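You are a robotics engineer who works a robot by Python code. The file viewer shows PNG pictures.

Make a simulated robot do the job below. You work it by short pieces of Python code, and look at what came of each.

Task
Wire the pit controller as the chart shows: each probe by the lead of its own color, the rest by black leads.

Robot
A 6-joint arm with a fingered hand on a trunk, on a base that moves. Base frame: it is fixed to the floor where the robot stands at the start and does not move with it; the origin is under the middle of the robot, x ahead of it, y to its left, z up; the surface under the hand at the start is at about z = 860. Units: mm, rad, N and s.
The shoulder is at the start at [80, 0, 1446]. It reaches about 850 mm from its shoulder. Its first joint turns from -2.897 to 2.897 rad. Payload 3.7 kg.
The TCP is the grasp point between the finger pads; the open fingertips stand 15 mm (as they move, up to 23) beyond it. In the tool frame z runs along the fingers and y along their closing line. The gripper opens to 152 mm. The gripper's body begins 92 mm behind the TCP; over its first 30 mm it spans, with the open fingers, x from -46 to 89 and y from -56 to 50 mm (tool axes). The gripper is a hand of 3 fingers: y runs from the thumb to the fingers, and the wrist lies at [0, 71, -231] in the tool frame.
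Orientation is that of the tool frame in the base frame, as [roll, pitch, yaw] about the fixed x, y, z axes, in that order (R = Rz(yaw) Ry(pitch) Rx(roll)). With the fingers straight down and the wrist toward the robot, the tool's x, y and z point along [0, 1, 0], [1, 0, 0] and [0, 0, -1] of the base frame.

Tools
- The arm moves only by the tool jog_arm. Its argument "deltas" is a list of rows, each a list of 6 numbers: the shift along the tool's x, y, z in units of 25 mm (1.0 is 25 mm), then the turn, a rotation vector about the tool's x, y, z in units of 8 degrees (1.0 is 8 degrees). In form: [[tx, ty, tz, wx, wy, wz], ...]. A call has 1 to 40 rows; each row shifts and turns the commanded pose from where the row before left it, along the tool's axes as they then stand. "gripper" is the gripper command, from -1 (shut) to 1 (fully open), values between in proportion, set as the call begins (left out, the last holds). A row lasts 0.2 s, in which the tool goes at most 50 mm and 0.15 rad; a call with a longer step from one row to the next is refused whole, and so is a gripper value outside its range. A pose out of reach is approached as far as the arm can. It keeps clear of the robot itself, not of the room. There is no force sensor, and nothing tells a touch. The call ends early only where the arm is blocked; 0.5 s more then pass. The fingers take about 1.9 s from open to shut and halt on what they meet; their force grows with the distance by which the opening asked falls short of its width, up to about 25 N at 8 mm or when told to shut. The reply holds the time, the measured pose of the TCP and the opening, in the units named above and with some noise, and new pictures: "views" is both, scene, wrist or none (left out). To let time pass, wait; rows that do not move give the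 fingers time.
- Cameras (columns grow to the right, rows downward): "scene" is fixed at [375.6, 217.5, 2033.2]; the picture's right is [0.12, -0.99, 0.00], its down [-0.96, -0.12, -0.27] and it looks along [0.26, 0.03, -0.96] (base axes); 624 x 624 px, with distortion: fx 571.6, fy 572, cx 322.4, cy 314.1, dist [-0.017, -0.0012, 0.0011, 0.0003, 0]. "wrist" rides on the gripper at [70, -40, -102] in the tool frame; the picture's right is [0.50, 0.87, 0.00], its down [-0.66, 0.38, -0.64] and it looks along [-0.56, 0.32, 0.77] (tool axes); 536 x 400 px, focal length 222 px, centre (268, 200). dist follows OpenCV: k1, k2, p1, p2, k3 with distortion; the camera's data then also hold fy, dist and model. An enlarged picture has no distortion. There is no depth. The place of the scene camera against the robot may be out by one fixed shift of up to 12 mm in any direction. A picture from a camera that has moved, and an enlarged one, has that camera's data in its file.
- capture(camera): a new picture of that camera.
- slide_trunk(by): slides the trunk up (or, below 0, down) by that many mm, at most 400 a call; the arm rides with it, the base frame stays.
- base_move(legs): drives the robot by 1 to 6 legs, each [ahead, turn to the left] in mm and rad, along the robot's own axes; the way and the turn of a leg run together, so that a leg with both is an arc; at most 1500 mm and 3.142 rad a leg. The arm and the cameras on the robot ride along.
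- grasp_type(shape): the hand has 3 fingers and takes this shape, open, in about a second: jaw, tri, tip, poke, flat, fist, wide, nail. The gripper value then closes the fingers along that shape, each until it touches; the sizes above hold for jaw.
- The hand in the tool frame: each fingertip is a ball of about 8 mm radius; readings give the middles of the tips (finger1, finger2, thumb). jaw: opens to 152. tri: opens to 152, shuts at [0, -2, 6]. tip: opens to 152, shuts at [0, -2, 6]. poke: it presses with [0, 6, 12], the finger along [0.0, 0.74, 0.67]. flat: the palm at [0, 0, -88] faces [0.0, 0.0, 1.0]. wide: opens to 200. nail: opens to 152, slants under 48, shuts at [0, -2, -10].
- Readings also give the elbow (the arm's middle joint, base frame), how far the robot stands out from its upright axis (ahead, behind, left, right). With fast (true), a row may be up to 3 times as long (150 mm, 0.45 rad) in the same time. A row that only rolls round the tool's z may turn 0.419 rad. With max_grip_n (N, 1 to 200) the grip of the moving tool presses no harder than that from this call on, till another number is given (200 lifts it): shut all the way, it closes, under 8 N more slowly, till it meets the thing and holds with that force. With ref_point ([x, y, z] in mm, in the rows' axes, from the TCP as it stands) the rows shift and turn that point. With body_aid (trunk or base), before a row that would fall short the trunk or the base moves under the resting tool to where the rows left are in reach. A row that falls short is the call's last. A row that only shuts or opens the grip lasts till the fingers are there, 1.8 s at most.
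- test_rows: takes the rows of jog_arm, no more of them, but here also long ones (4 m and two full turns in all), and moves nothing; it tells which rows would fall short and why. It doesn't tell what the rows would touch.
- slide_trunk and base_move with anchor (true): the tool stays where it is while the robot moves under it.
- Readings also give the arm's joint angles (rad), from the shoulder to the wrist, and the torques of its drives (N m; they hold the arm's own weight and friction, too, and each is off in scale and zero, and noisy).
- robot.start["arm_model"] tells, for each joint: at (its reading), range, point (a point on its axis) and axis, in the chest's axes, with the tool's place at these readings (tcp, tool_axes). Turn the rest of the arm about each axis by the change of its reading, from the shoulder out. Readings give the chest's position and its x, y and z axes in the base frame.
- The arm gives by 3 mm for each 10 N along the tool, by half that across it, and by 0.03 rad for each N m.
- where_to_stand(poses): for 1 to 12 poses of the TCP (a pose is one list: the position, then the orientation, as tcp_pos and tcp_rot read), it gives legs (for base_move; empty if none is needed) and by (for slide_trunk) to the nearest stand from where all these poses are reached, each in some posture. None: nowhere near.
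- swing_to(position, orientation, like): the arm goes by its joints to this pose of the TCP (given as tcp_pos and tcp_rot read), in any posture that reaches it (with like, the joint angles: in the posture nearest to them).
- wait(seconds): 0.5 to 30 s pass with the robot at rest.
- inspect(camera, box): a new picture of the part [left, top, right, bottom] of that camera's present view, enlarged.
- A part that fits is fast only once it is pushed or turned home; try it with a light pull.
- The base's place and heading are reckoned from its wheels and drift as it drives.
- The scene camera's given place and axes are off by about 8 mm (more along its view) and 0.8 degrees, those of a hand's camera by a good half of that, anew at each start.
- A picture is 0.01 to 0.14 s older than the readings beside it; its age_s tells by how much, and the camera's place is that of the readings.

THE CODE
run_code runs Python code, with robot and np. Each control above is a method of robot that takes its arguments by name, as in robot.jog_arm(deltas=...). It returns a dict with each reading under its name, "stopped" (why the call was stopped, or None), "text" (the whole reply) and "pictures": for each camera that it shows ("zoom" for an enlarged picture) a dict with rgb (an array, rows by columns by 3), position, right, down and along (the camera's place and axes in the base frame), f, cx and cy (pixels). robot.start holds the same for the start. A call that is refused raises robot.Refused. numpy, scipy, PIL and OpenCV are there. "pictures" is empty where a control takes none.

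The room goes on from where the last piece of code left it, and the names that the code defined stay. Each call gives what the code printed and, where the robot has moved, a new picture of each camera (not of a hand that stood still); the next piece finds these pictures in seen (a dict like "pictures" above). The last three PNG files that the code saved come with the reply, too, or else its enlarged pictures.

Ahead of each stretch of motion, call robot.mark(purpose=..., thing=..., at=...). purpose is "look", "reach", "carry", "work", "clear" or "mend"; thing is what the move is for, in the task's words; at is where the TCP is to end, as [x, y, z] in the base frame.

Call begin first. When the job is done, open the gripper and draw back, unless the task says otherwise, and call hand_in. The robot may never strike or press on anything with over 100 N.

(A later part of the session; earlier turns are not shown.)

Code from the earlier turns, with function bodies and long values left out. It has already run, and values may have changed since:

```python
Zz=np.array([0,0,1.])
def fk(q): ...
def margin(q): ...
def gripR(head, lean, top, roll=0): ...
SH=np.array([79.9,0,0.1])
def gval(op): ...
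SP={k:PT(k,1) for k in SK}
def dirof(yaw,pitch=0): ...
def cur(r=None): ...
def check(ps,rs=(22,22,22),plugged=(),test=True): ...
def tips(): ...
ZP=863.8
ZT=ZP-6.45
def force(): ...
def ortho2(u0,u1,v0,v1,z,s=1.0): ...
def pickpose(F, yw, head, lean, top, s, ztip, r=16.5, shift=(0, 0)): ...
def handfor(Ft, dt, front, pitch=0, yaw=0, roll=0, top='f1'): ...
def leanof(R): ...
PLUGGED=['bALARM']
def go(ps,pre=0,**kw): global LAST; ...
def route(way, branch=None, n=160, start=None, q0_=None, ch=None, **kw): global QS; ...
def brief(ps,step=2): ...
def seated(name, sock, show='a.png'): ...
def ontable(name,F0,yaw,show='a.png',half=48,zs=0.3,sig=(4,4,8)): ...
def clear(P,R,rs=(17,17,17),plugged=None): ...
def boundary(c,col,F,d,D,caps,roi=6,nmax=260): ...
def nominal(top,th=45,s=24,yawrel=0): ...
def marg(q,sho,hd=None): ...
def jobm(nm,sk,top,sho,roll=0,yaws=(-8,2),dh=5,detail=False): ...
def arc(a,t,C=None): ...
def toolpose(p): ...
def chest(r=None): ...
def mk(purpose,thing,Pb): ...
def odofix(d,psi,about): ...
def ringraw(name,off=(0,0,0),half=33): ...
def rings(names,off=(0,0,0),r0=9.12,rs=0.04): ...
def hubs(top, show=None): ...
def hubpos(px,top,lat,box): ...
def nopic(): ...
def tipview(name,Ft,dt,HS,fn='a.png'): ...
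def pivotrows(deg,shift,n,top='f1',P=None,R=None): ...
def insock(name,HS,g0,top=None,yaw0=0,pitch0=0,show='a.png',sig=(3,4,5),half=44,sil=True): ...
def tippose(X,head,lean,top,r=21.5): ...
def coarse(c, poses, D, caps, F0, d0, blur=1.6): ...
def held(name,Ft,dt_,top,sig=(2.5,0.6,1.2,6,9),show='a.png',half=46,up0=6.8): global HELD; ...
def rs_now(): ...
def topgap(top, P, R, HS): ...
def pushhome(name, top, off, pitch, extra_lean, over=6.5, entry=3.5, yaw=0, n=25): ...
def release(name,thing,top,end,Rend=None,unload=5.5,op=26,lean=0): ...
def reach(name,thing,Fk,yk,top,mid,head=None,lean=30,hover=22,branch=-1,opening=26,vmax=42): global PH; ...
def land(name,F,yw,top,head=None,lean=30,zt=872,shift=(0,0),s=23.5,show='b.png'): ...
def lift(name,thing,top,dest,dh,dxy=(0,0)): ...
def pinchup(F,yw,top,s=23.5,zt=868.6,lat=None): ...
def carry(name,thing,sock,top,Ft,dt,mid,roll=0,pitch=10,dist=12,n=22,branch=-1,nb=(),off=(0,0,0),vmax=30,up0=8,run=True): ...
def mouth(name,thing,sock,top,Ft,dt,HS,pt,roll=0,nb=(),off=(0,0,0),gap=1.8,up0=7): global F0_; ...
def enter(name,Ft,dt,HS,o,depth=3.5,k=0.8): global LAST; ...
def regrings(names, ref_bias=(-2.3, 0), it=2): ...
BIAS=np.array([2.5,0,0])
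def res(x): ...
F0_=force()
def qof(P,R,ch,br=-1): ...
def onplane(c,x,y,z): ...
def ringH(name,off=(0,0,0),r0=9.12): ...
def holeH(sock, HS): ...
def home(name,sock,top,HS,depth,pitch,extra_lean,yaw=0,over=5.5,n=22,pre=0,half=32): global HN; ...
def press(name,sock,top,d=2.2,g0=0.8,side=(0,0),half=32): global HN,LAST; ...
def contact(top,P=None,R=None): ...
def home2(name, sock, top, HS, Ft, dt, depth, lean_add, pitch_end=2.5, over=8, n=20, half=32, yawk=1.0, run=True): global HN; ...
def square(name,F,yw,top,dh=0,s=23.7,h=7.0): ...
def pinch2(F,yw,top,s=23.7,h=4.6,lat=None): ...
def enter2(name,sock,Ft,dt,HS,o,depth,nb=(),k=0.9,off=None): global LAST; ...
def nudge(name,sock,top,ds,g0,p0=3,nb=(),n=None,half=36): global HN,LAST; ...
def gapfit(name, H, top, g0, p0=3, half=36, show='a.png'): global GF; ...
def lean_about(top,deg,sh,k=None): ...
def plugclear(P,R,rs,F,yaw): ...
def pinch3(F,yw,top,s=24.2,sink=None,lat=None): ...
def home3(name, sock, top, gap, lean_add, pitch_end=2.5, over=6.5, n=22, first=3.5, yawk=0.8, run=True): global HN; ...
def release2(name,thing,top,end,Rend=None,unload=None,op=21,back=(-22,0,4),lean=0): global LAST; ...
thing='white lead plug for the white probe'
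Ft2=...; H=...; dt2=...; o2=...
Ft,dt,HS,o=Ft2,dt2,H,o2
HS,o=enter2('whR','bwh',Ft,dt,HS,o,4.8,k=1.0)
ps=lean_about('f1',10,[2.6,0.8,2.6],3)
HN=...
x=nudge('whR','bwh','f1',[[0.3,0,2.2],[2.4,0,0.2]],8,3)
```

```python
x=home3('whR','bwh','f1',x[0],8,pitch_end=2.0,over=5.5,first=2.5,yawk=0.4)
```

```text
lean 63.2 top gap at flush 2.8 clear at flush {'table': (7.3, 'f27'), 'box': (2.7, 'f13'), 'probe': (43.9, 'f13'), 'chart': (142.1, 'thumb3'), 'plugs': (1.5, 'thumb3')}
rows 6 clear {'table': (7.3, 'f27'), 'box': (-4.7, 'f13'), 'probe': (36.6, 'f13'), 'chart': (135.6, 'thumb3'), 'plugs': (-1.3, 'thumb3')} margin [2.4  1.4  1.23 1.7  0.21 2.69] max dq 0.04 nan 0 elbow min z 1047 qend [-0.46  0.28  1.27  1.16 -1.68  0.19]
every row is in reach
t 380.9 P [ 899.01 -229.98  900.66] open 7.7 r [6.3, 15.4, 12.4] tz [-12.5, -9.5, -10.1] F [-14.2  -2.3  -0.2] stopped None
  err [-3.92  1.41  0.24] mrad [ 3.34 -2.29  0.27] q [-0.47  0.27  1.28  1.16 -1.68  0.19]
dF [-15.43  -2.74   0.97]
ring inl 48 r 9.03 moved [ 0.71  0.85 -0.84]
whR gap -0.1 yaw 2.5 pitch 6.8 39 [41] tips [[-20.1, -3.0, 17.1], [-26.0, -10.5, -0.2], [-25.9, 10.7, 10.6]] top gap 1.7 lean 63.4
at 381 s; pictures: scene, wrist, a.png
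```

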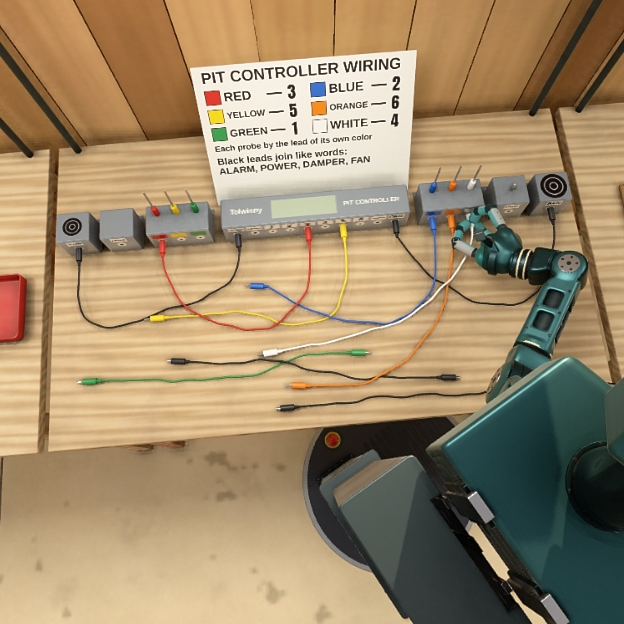

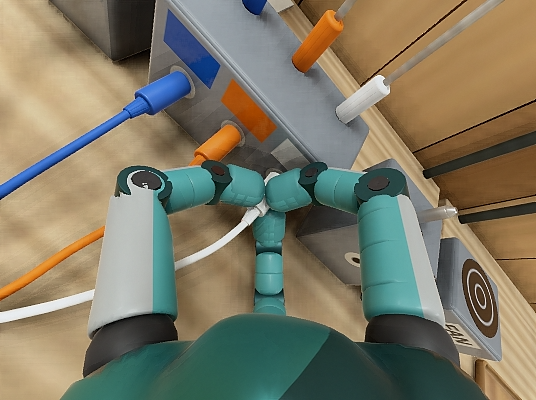

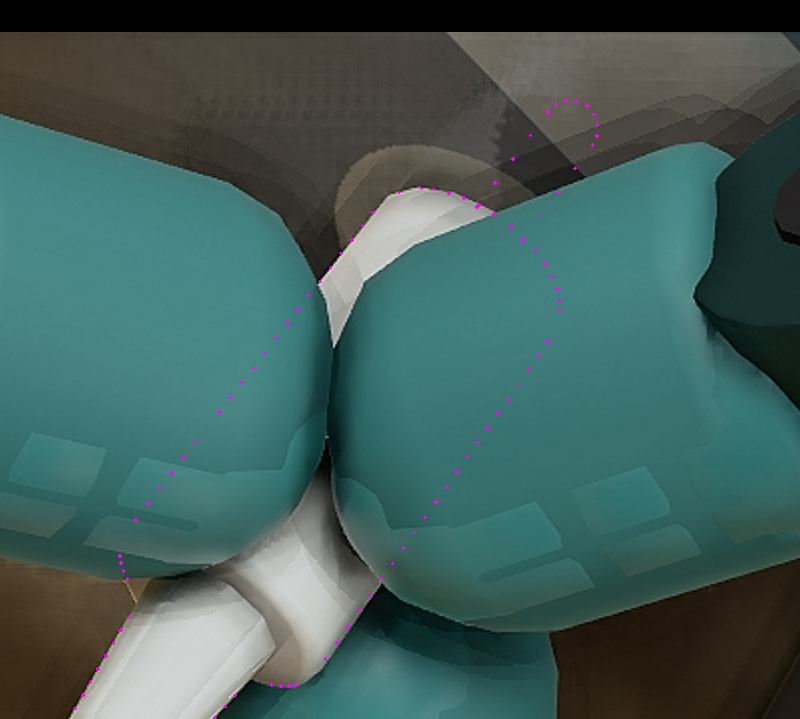

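```python
release2('whR',thing,'f1',[-60,-4,42],gripR(-8,52,'f1',10),back=(-24,-1,5))
PLUGGED.append('bwh'); seated('whR','bwh')
im=ortho2(500,960,-480,420,ZT+3,1.7); im.save('b.png')
```

```text
unload 6.5 dF [-4.46 -3.06 -0.16]
[(899, -230, 901, 64), (889, -230, 902, 64), (874, -231, 906, 64), (855, -232, 916, 62), (843, -233, 929, 58), (839, -233, 937, 54), (839, -234, 943, 53)]
rows 6 clear {'table': (6.5, 'f27'), 'box': (-6.1, 'f13'), 'probe': (35.2, 'f13'), 'chart': (137.3, 'thumb2'), 'plugs': (-4.1, 'thumb3')} margin [2.34 1.18 0.61 1.69 0.25 2.33] max dq 0.2 nan 0 elbow min z 1028 qend [-0.52  0.03  1.95  0.91 -1.72  0.67]
every row is in reach
t 383.3 P [ 840.16 -233.12  943.48] open 20.8 r [18.6, 19.6, 19.0] tz [-10.4, -10.6, -9.1] F [ 0.7 -0.9 -0.8] stopped None
  err [1.47 0.54 0.67] mrad [ 0.63 -5.4   1.06] q [-0.52  0.03  1.95  0.91 -1.72  0.66]
at 383 s; pictures: scene, wrist, a.png, b.png
```

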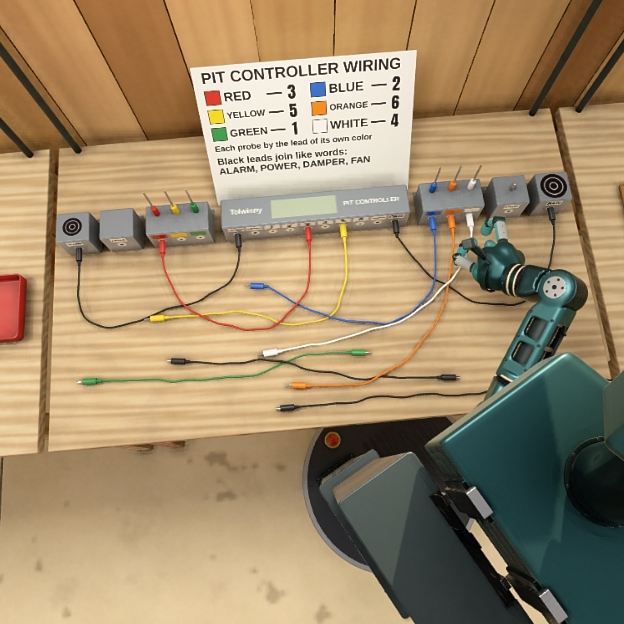

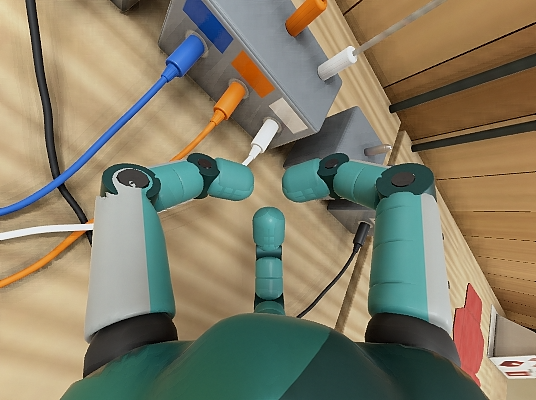

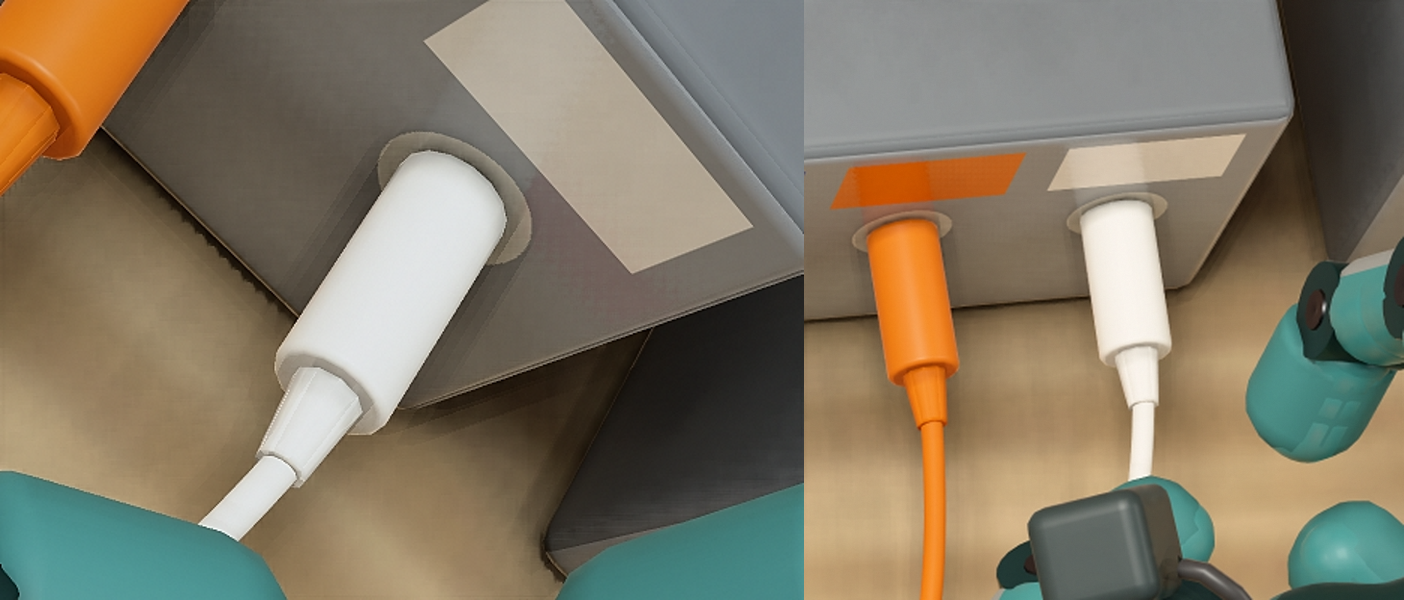

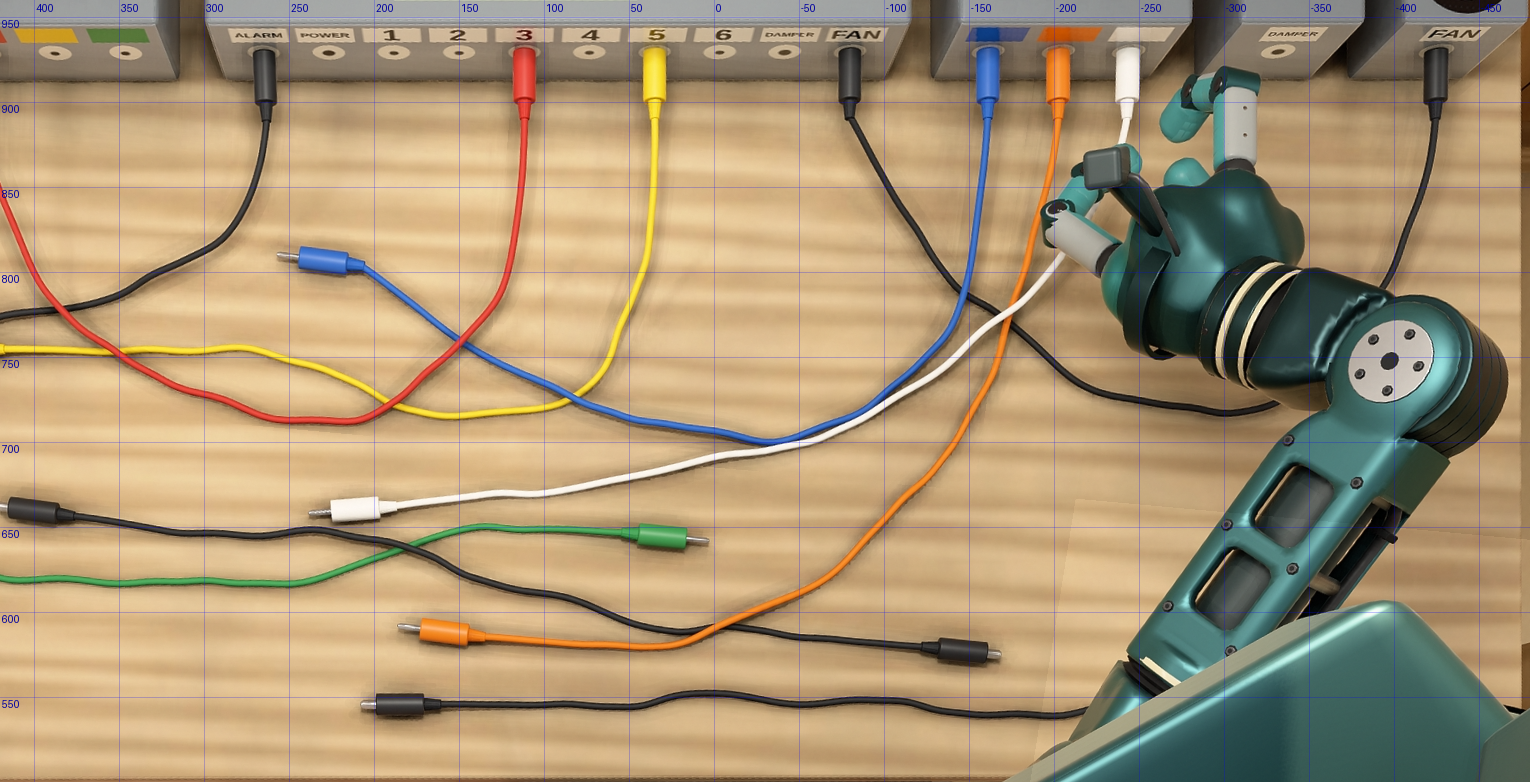

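```python
thing='black lead plug for the DAMPER box'
Fk=np.array([544,-384,ZP]); yk=-90
PH=pickpose(Fk-[0.5,-1.5,0],yk,yk,30,'f1',24.3,871); Ph,Rh=PH
way=[(np.array([770,-270,945.]),None),(np.array([650,-335,925.]),None),(Ph+[20,8,36],Rh),(Ph+[0,0,20],Rh)]
ps=route(way,branch={2:-1,3:-1},vmax=42,v0=8,v1=5,acc=9); brief(ps,2)
if check(ps,(21.2,)*3):
    mk('reach',thing,Ph); go(ps,gripper=gval(26))
    F,yw=ontable('k4R',Fk-[0.5,-1.5,0],yk)
```

```text
[(840, -233, 943, 53), (829, -239, 944, 50), (803, -253, 945, 45), (766, -272, 945, 41), (724, -296, 941, 37), (674, -324, 930, 34), (610, -348, 917, 32), (563, -363, 904, 30), (544, -370, 888, 30)]
rows 16 clear {'table': (22.5, 'f23'), 'box': (61.5, 'f10'), 'probe': (87.5, 'f13'), 'chart': (178.6, 'f13'), 'plugs': (54.4, 'f20')} margin [2.3  0.76 0.16 1.95 0.29 1.42] max dq 0.12 nan 0 elbow min z 1025 qend [ 0.05 -0.39  2.35  0.47 -1.57  1.44]
would fall short: row 16 (row 16: the arm would meet the robot's body; short by 9.0 mm and 0.0 rad; the last pose is in reach with the trunk moved by -50.0 mm; with body_aid the robot looks for a place from which the rows are in reach)
at 383 s; pictures: scene, wrist
```

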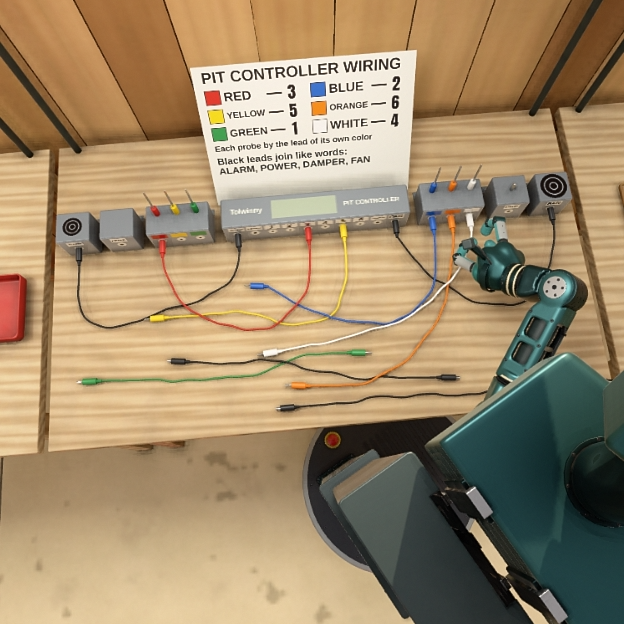

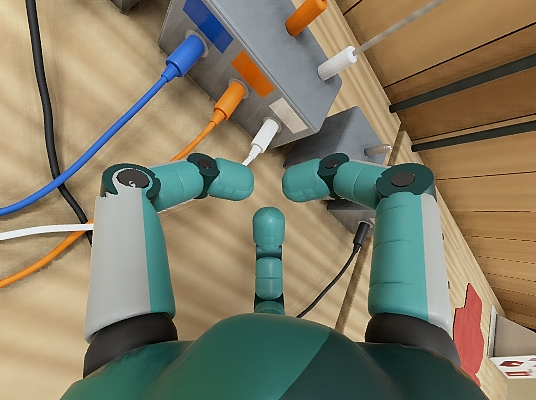

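```python
C0,Rc=chest()
def insq(sock,top,roll,ch,br,ths=((42,14),(48,6),(54,2),(62,0))):
    out=[]
    for th,gap in ths:
        Ft_,dt_=nominal(top,th-3,26.5); Pa,Ra=handfor(Ft_,dt_,SP[sock]-BIAS-[gap,0,0],3,roll=roll,top=top); q=qof(Pa,Ra,ch,br); out.append(q)
    return out
def summ(qs):
    if any(q is None for q in qs): return 'none'
    qs=np.array(qs); return 'm%.2f q4 %.1f..%.1f q5 %.2f..%.2f'%(min(margin(q).min() for q in qs),qs[0,3],qs[-1,3],qs[0,4],qs[-1,4])
for a in (0,-20,-40,-60):
  for z in (1330,1368):
    c,R2,sho=arc(a,0); c=c.copy(); c[2]=z; ch=(c,R2); q=qof(Ph+[0,0,20],Rh,ch); q_=qof(Ph,Rh,ch)
    print(a,z,'k4R q2 %.2f q3 %.2f'%(q[1],q[2]),'elbow',np.round(c+R2@fk(q_)[2][2]),'| bD',summ(insq('bDAMPER','f1',0,ch,-1)),'| c6',summ(insq('c6','thumb',25,ch,1)),'| cD+',summ(insq('cDAMPER','thumb',25,ch,1)),'| cD-',summ(insq('cDAMPER','thumb',-25,ch,1)))
```

```text
0 1330 k4R q2 -0.35 q3 2.47 elbow [ 372.  -62. 1000.] | bD m0.05 q4 0.7..0.9 q5 -1.96..-1.67 | c6 none | cD+ none | cD- m0.24 q4 2.0..1.1 q5 0.72..0.49
0 1368 k4R q2 -0.39 q3 2.35 elbow [ 368.  -52. 1041.] | bD m0.15 q4 0.7..0.9 q5 -1.86..-1.58 | c6 m0.32 q4 2.3..0.9 q5 0.31..0.64 | cD+ none | cD- m0.29 q4 1.8..0.9 q5 0.67..0.58
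-20 1330 k4R q2 -0.28 q3 2.43 elbow [372. -64. 994.] | bD m0.06 q4 0.7..0.9 q5 -1.95..-1.67 | c6 none | cD+ none | cD- m0.30 q4 2.1..1.0 q5 0.66..0.43
-20 1368 k4R q2 -0.33 q3 2.31 elbow [ 367.  -54. 1035.] | bD m0.16 q4 0.7..0.9 q5 -1.85..-1.58 | c6 m0.28 q4 2.4..0.9 q5 0.26..0.58 | cD+ none | cD- m0.35 q4 1.9..0.8 q5 0.61..0.53
-40 1330 k4R q2 -0.22 q3 2.38 elbow [371. -66. 990.] | bD m0.08 q4 0.7..0.9 q5 -1.93..-1.66 | c6 none | cD+ none | cD- m0.35 q4 2.1..0.9 q5 0.61..0.37
-40 1368 k4R q2 -0.27 q3 2.26 elbow [ 366.  -55. 1030.] | bD m0.18 q4 0.7..0.9 q5 -1.83..-1.57 | c6 none | cD+ none | cD- m0.41 q4 1.9..0.7 q5 0.55..0.48
-60 1330 k4R q2 -0.16 q3 2.32 elbow [371. -67. 988.] | bD m0.10 q4 0.7..0.9 q5 -1.91..-1.65 | c6 none | cD+ none | cD- m0.40 q4 2.2..0.8 q5 0.56..0.32
-60 1368 k4R q2 -0.20 q3 2.21 elbow [ 365.  -56. 1027.] | bD m0.21 q4 0.7..0.9 q5 -1.80..-1.56 | c6 none | cD+ none | cD- m0.47 q4 2.0..0.5 q5 0.49..0.45
at 383 s; pictures: none, as the robot has not moved
```

```python
mk('reach',thing,Ph)
LAST=robot.base_move(legs=[[-30,0]]); print(LAST['stopped'],LAST['robot x, y, heading'])
C0,Rc=chest(); print(C0+Rc@SH,cur()[0])
way=[(np.array([760,-255,945.]),None),(np.array([650,-330,925.]),None),(Ph+[20,8,36],Rh),(Ph+[0,0,20],Rh)]
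ps=route(way,branch={2:-1,3:-1},vmax=42,v0=8,v1=5,acc=9); brief(ps,2)
ok=check(ps+[(Ph-[0,0,4],Rh)],(21.2,)*3)
if ok:
    go(ps,gripper=gval(26))
    F,yw=ontable('k4R',Fk-[0.5,-1.5,0],yk)
```

```text
None [367.3, 40.4, -0.81]
[ 397.27 -118.25 1367.69] [ 825.37 -207.76  942.94]
[(825, -208, 943, 53), (815, -215, 944, 50), (792, -232, 945, 45), (759, -256, 945, 40), (722, -283, 941, 37), (676, -316, 931, 34), (613, -345, 918, 32), (563, -363, 904, 30), (544, -370, 888, 30)]
rows 17 clear {'table': (-1.5, 'f23'), 'box': (74.8, 'f11'), 'probe': (102.8, 'f13'), 'chart': (176.6, 'f13'), 'plugs': (64.0, 'thumb0')} margin [2.31 0.84 0.23 1.95 0.29 1.42] max dq 0.12 nan 0 elbow min z 1024 qend [ 0.04 -0.31  2.2   0.47 -1.5   1.42]
every row is in reach
t 388.4 P [ 543.41 -370.64  887.66] open 24.6 r [21.3, 21.6, 20.4] tz [-10.3, -9.7, -8.6] F [-0.3 -1.1 -0.7] stopped None
  err [-0.09 -0.39 -0.36] mrad [ 0.09 -3.4  -4.99] q [ 0.04 -0.3   2.28  0.47 -1.59  1.46]
k4R sil [ 544.71 -382.03  -89.32  863.39] [234] [132] edge [ 544.47 -381.99  -90.31  863.25] 43 40
at 388 s; pictures: scene, wrist, a.png
```

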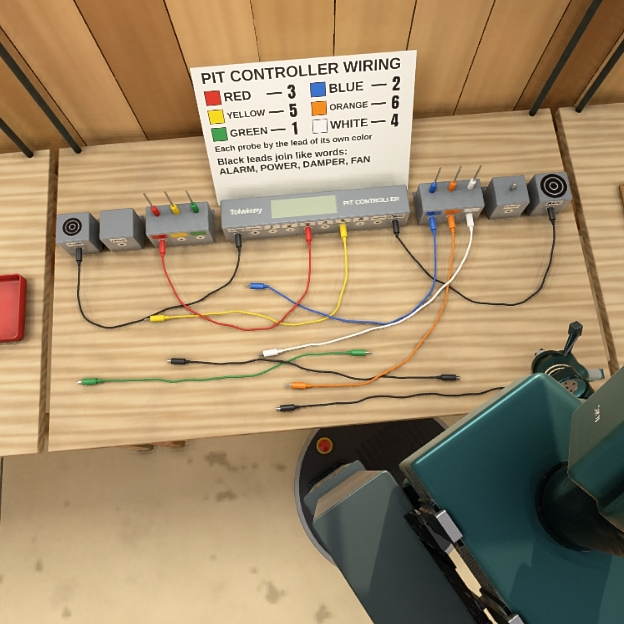

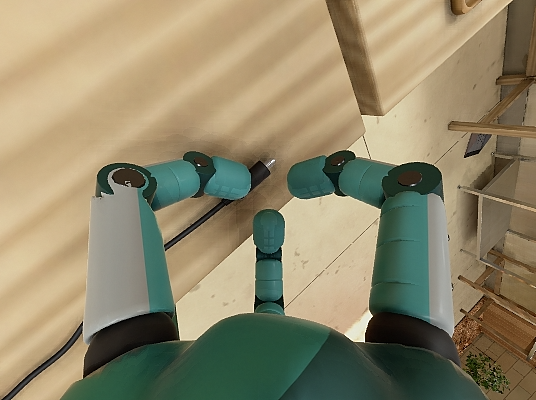

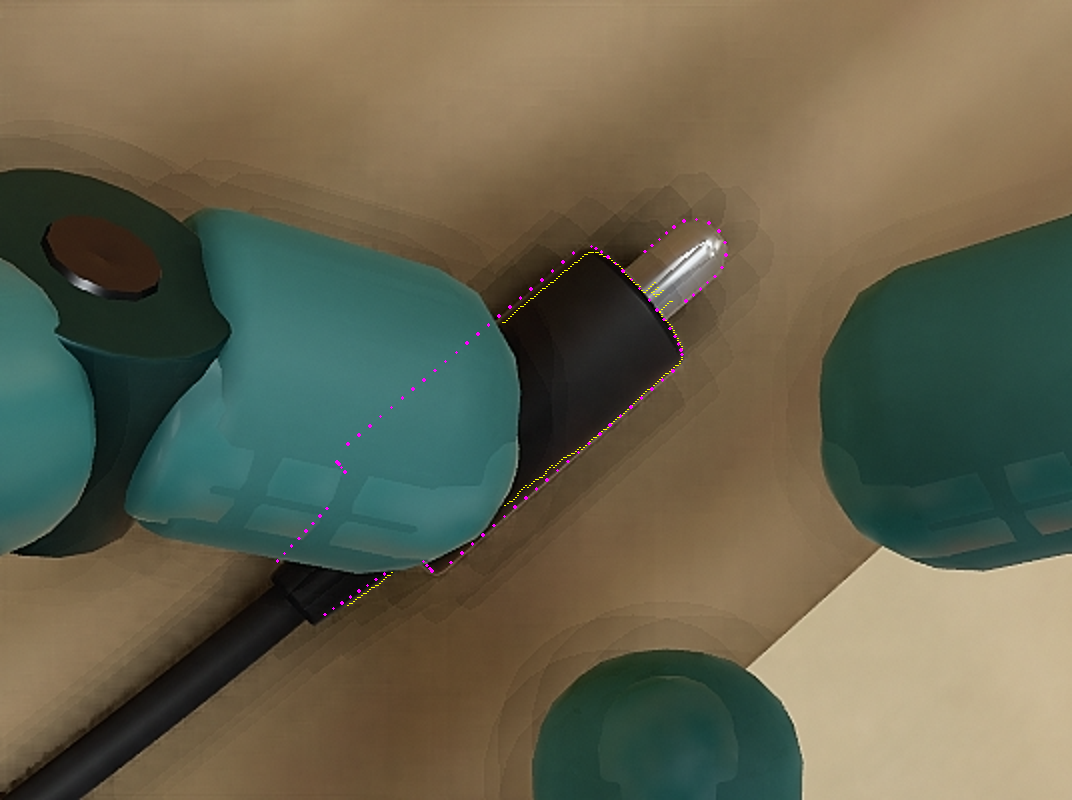

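```python
F1,yw1=land('k4R',F,yw,'f1',zt=869.8,s=24.5)
T=tips(); d=dirof(yw1); pc=T[1:].mean(0)
if abs((pc-F1)@np.cross(Zz,d))<4 and abs(-(pc-F1)@d-27)<4 and abs(yw1-yw)<4:
    rt=pinch3(F1,yw1,'f1',s=24.5)
    if rt>8.8:
        r=lift('k4R',thing,'f1',SP['bDAMPER']-[30,0,0],8,(16,0))
        if r: Ft,dt=r
```

```text
rows 3 clear {'table': (1.2, 'f23'), 'box': (274.1, 'cam'), 'probe': (331.4, 'cam'), 'chart': (424.1, 'cam'), 'plugs': (252.6, 'cam')} margin [2.82 0.84 0.28 2.4  0.42 1.54] max dq 0.03 nan 0 elbow min z 1031 qend [ 0.03 -0.31  2.21  0.46 -1.51  1.44]
every row is in reach
t 389.4 P [ 544.33 -368.74  867.53] open 24.6 r [21.3, 21.6, 20.4] tz [-10.3, -9.7, -8.6] F [ 0.4 -0.5  0.4] stopped None
  err [-0.2   0.79  0.72] mrad [0.29 3.4  4.47] q [ 0.04 -0.31  2.22  0.46 -1.51  1.43]
k4R sil [ 543.63 -381.07  -90.86  863.46] [433] [245] edge [ 544.42 -380.82  -89.65  863.42] 55 51
tips [[1.2, -0.9, 887.1], [-26.0, -18.9, 870.9], [-24.8, 17.9, 870.0]]
shift [ 0.46  1.72 -0.  ] sink 3.6
t 390.7 P [ 545.17 -367.56  865.37] open 12.9 r [12.2, 14.5, 14.7] tz [-12.0, -10.0, -10.2] F [-1.8  0.4  3.6] stopped None
tip z [881.87 870.32 870.29] top r 12.2
rows 5 clear {'table': (1.3, 'thumb3'), 'box': (267.7, 'cam'), 'probe': (313.3, 'cam'), 'chart': (404.2, 'cam'), 'plugs': (251.6, 'cam')} margin [2.85 0.84 0.26 2.37 0.36 1.53] max dq 0.05 nan 0 elbow min z 1030 qend [ 0.01 -0.28  2.3   0.49 -1.64  1.37]
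every row is in reach
t 392.2 P [ 561.64 -367.01  895.51] open 12.5 r [14.0, 14.5, 14.7] tz [-9.9, -10.0, -10.2] F [ 0.3 -0.9 -1.4] stopped None
  err [ 0.55  0.54 -2.85] mrad [ 6.52 -0.08  5.12] q [ 0.01 -0.28  2.29  0.5  -1.64  1.36]
k4R coarse [2.67 0.12 2.02 0.17 2.46] 63 edge [2.73 0.03 2.08 0.68 1.74] inl 54 [55] | s 26.1 yaw -81.2 pitch -2.8 th_rel 34.3 yaw_rel 0.7
at 392 s; pictures: scene, wrist, b.png, a.png
```

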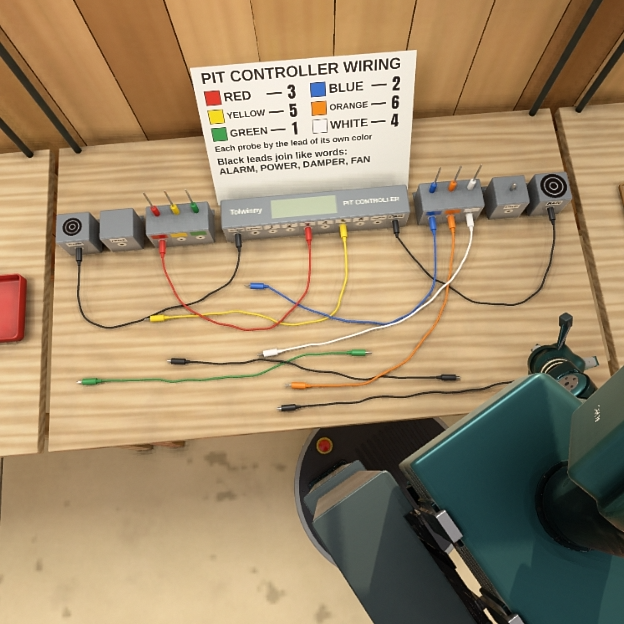

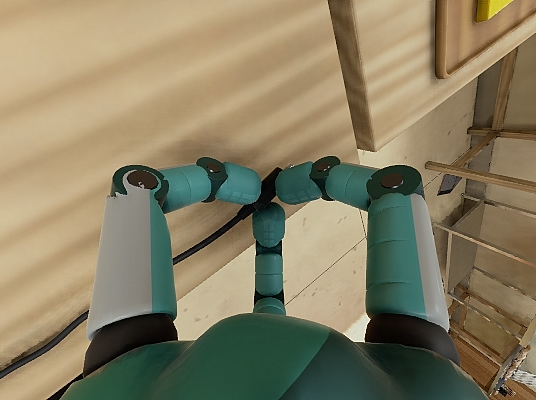

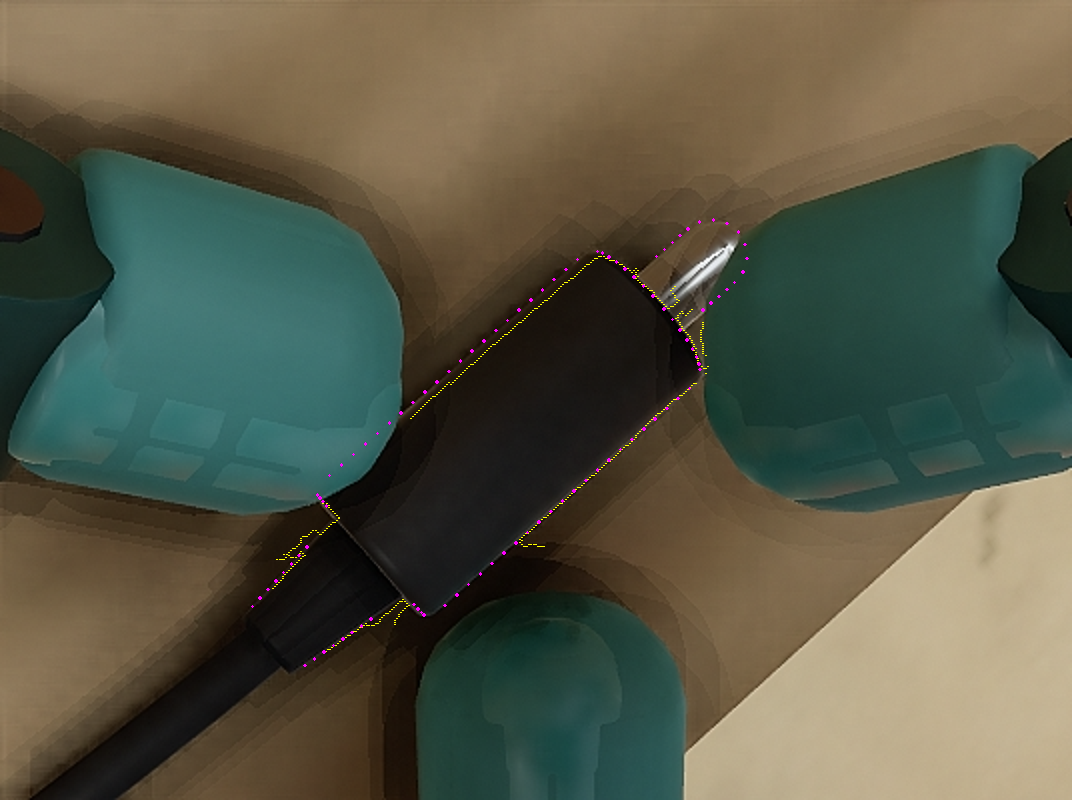

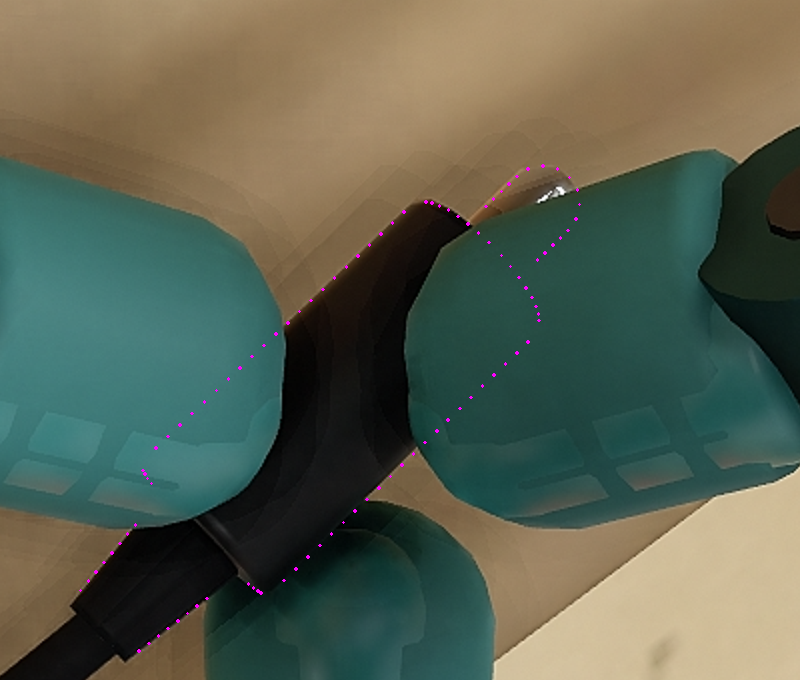

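```python
Pm,Rm=handfor(Ft,dt,[755,-352,965],6,-38,top='f1'); print(Pm,leanof(Rm))
ps=route([([620,-366,925],None),([690,-358,958],None),(Pm,Rm)],branch={2:-1},vmax=28,wmax=0.12,v0=6,v1=10,acc=6); brief(ps,2)
if check(ps,rs_now()):
    mk('carry',thing,SP['bDAMPER']-[35,0,0]); go(ps,max_grip_n=18)
    Ft,dt=held('k4R',Ft,dt,'f1',up0=5.7,sig=(2.5,0.6,1.3,6,10),show=None)
    im=ortho2(480,800,-300,300,ZT+3,2.4); im.save('b.png')
```

```text
[ 744.   -342.89  965.35] 40.3
[(562, -367, 896, 32), (582, -367, 906, 33), (621, -366, 926, 36), (668, -361, 951, 39), (716, -352, 963, 41), (744, -343, 965, 40)]
rows 10 clear {'table': (31.0, 'thumb3'), 'box': (154.6, 'f13'), 'probe': (177.1, 'cam'), 'chart': (255.0, 'cam'), 'plugs': (149.0, 'thumb5')} margin [2.54 0.87 0.26 2.21 0.11 1.63] max dq 0.05 nan 0 elbow min z 1025 qend [-0.32  0.08  2.16  0.65 -1.9   1.09]
every row is in reach
t 394.8 P [ 743.08 -344.73  966.13] open 11.1 r [10.7, 14.4, 14.1] tz [-10.7, -9.8, -10.6] F [ 1.8 -1.  -2. ] stopped None
  err [-0.92 -1.85  0.78] mrad [-5.09  0.88 -0.78] q [-0.32  0.07  2.16  0.65 -1.9   1.08]
k4R coarse [  0.94  -0.54   0.54   2.38 -10.09] 70 edge [  0.87  -0.54   0.68   1.95 -11.18] inl 57 [58] | s 27.5 yaw -36.1 pitch -5.1 th_rel 45.5 yaw_rel 2.6
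at 395 s; pictures: scene, wrist, b.png
```

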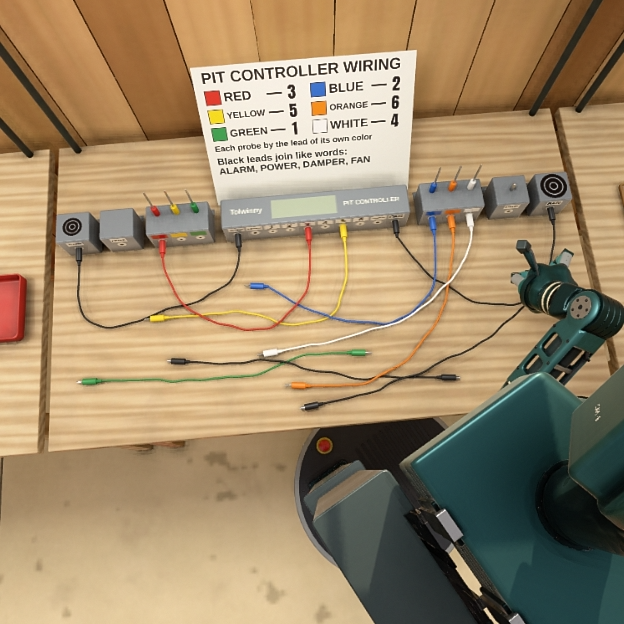

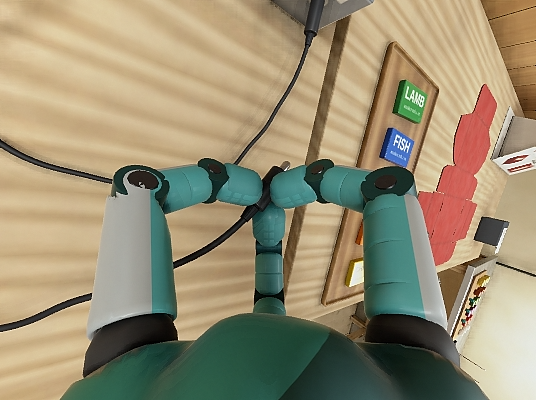

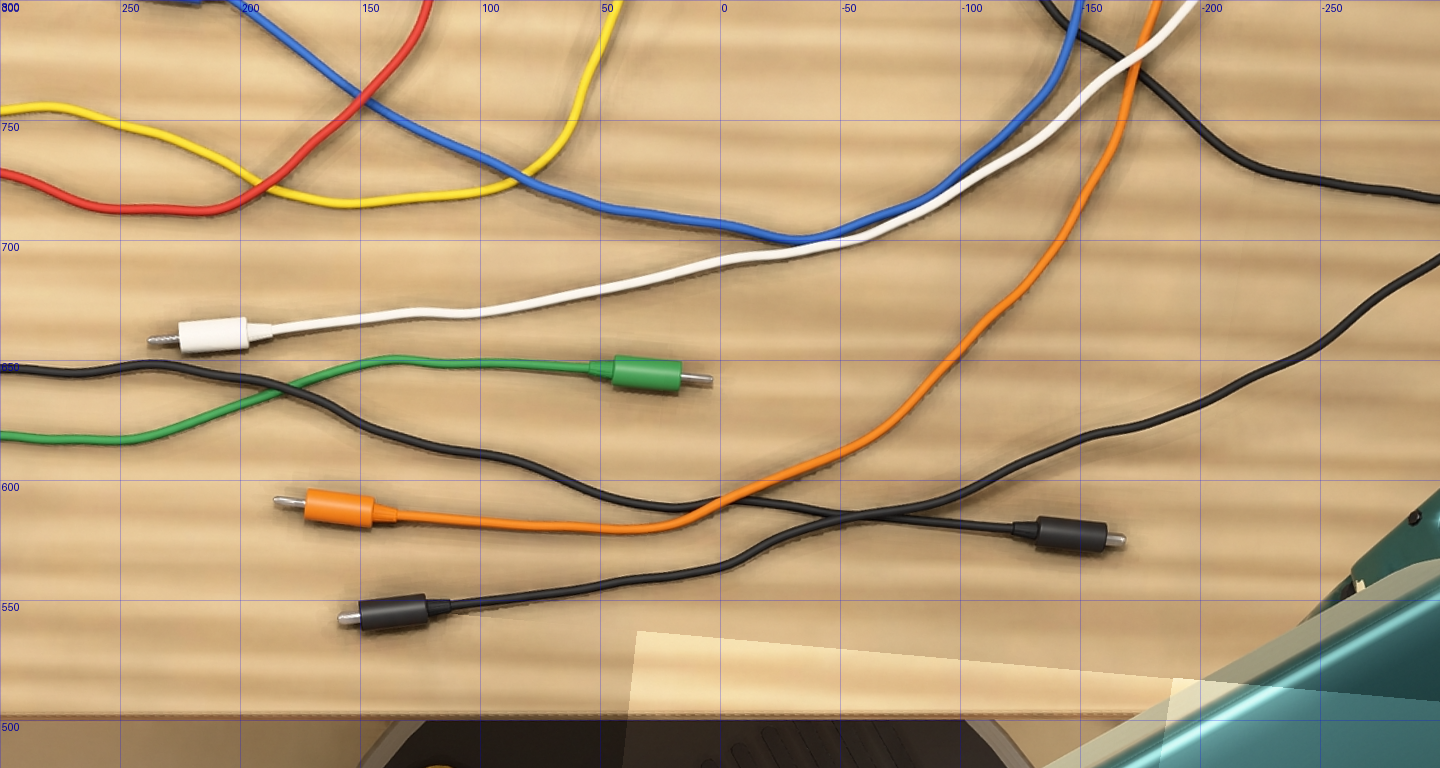

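```python
r=carry('k4R',thing,'bDAMPER','f1',Ft,dt,[([808,-332,938],None)],pitch=7,n=18,nb=(),up0=5.2,dist=11)
if r: Ft,dt,HS=r
```

```text
pre [ 875.07 -316.85  895.45] 52.4
[(743, -345, 966, 40), (760, -341, 961, 44), (803, -333, 941, 51), (856, -323, 897, 52)]
rows 11 clear {'table': (22.5, 'f23'), 'box': (17.3, 'f13'), 'probe': (96.2, 'f13'), 'chart': (196.5, 'cam'), 'plugs': (40.5, 'thumb5')} margin [2.48 1.23 0.41 2.08 0.1  1.92] max dq 0.15 nan 0 elbow min z 1030 qend [-0.38  0.32  1.42  0.78 -1.69  0.25]
every row is in reach
t 397.5 P [ 876.44 -314.68  896.62] open 11.2 r [11.1, 14.0, 14.1] tz [-11.5, -11.2, -10.6] F [ 3.3 -0.7 -2.4] stopped None
  err [1.37 2.17 1.17] mrad [ 1.93 -0.72 -3.26] q [-0.39  0.31  1.43  0.78 -1.69  0.26]
k4R coarse [-0.38 -0.05  0.75 -0.27 -1.26] 61 edge [-0.04 -0.75  0.12  0.17 -1.34] inl 58 [58] | s 27.8 yaw -0.0 pitch 5.7 th_rel 46.8 yaw_rel 2.7
r [11.1 14.  14.1]
rings [('bDAMPER', 120)] off [0.17 0.19 0.01 0.  ] sd [0.44 0.38 0.45 8.  ] radii [9.12]
tip-hole [-12.23   1.92  -0.49]
top gap at flush by pitch [(0, 46.8, -7.3), (6, 52.8, -3.3), (12, 58.8, 0.6), (18, 64.8, 4.4)]
at 397 s; pictures: scene, wrist, a.png
```

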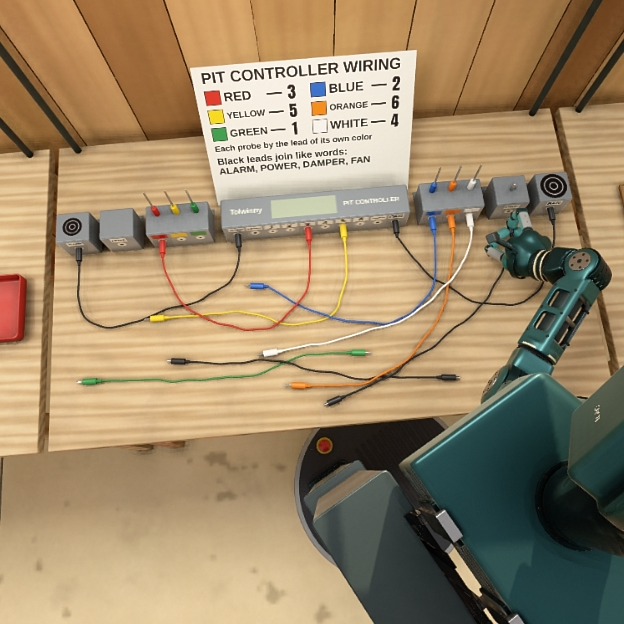

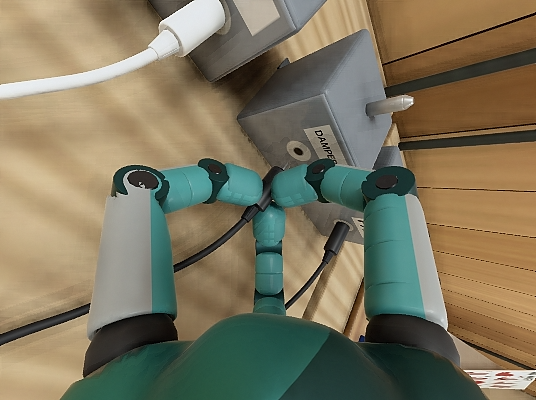

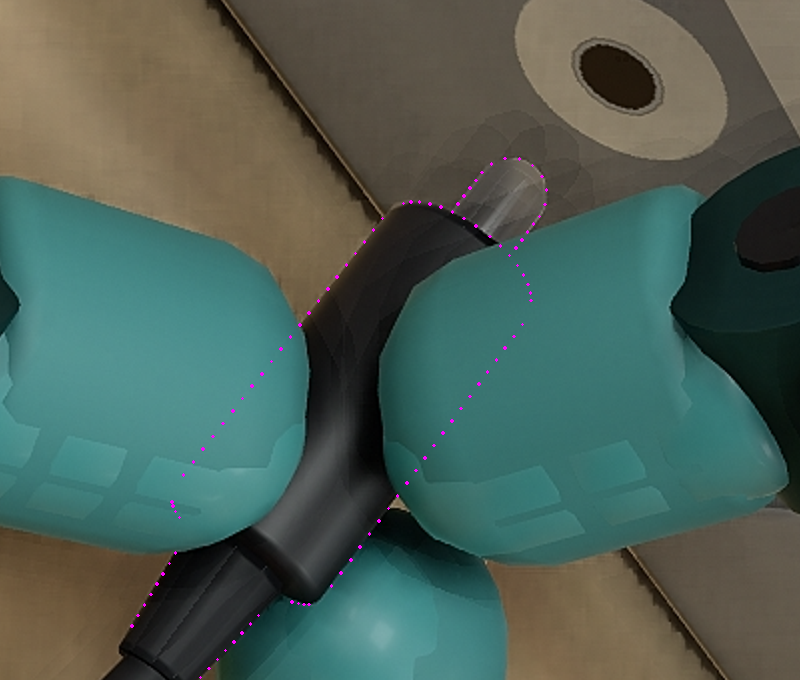

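```python
r=mouth('k4R',thing,'bDAMPER','f1',Ft,dt,HS,7,up0=5.1,gap=2.2)
if r:
    Ft,dt,HS,o=r
    if np.hypot(o[1],o[2])<2 and -4.5<o[0]<-0.6:
        HS,o=enter2('k4R','bDAMPER',Ft,dt,HS,o,3.8,k=0.8); HN=HS
        x=gapfit('k4R',HN,'f1',9.45-o[0],6,show='b.png')
```

```text
rows 3 clear {'table': (22.7, 'f23'), 'box': (6.4, 'f13'), 'probe': (88.7, 'thumb3'), 'chart': (188.4, 'cam'), 'plugs': (32.8, 'thumb6')} margin [2.47 1.47 1.14 2.08 0.32 2.74] max dq 0.02 nan 0 elbow min z 1054 qend [-0.4   0.33  1.39  0.79 -1.65  0.23]
every row is in reach
t 398.6 P [ 886.24 -318.16  895.94] open 11.2 r [11.1, 14.0, 14.1] tz [-11.5, -11.2, -10.6] F [ 1.7 -0.3 -1.5] stopped None
  err [-0.26 -1.56 -0.33] mrad [ 0.06 -0.06 -1.52] q [-0.39  0.33  1.39  0.79 -1.65  0.23]
k4R coarse [-0.1  -0.73 -0.03 -0.25 -0.06] 62 edge [ 0.07 -0.65  0.23 -0.88 -1.29] inl 56 [58] | s 28.0 yaw -1.0 pitch 5.7 th_rel 48.1 yaw_rel 1.9
rings [('bDAMPER', 97)] off [ 0.98  0.17 -0.17  0.  ] sd [0.5  0.43 0.54 8.  ] radii [9.12]
tip-hole [-3.13 -2.05 -1.04] across the view -1.22 top gap now 10.0
at 399 s; pictures: scene, wrist, a.png
```

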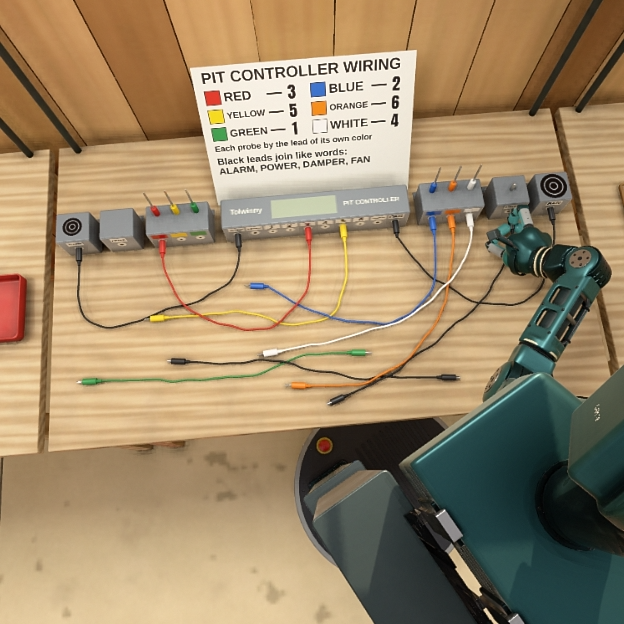

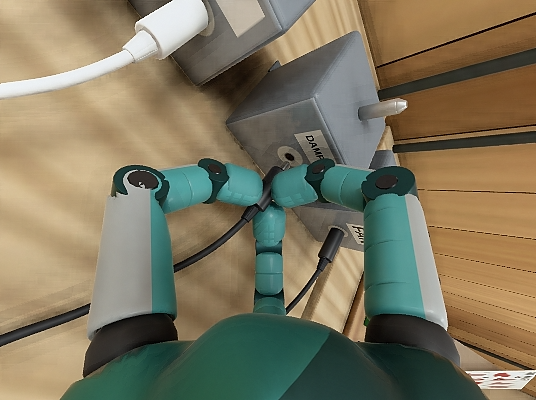

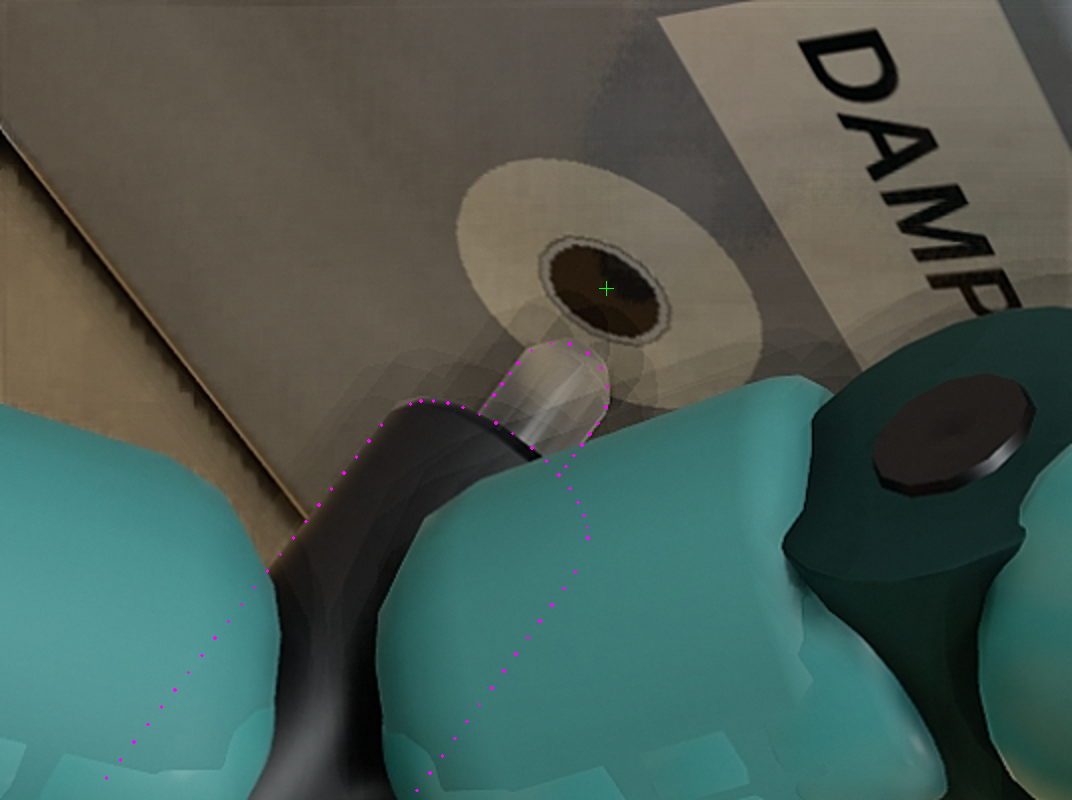

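```python
HS,o=enter2('k4R','bDAMPER',Ft,dt,HS,np.array([-3.1,-1.85,-0.7]),3.8,k=1.0); HN=HS
x=gapfit('k4R',HN,'f1',9.45-o[0],6,show='b.png')
```

```text
rings [('bDAMPER', 65)] off [-0.07  0.21 -0.09  0.  ] sd [0.66 0.62 0.78 8.  ] radii [9.12]
dF [-3.21  0.11 -0.21] tip-hole [ 3.04 -0.65 -1.18] r [11.1 14.  14.1]
k4R gap 6.9 yaw 0.3 pitch 7.7 48 [50] tips [[-15.6, 0.1, 18.0], [-28.3, -10.8, 5.1], [-26.5, 13.6, 4.7]] top gap 3.8 lean 53.7
at 400 s; pictures: scene, wrist, a.png, b.png
```

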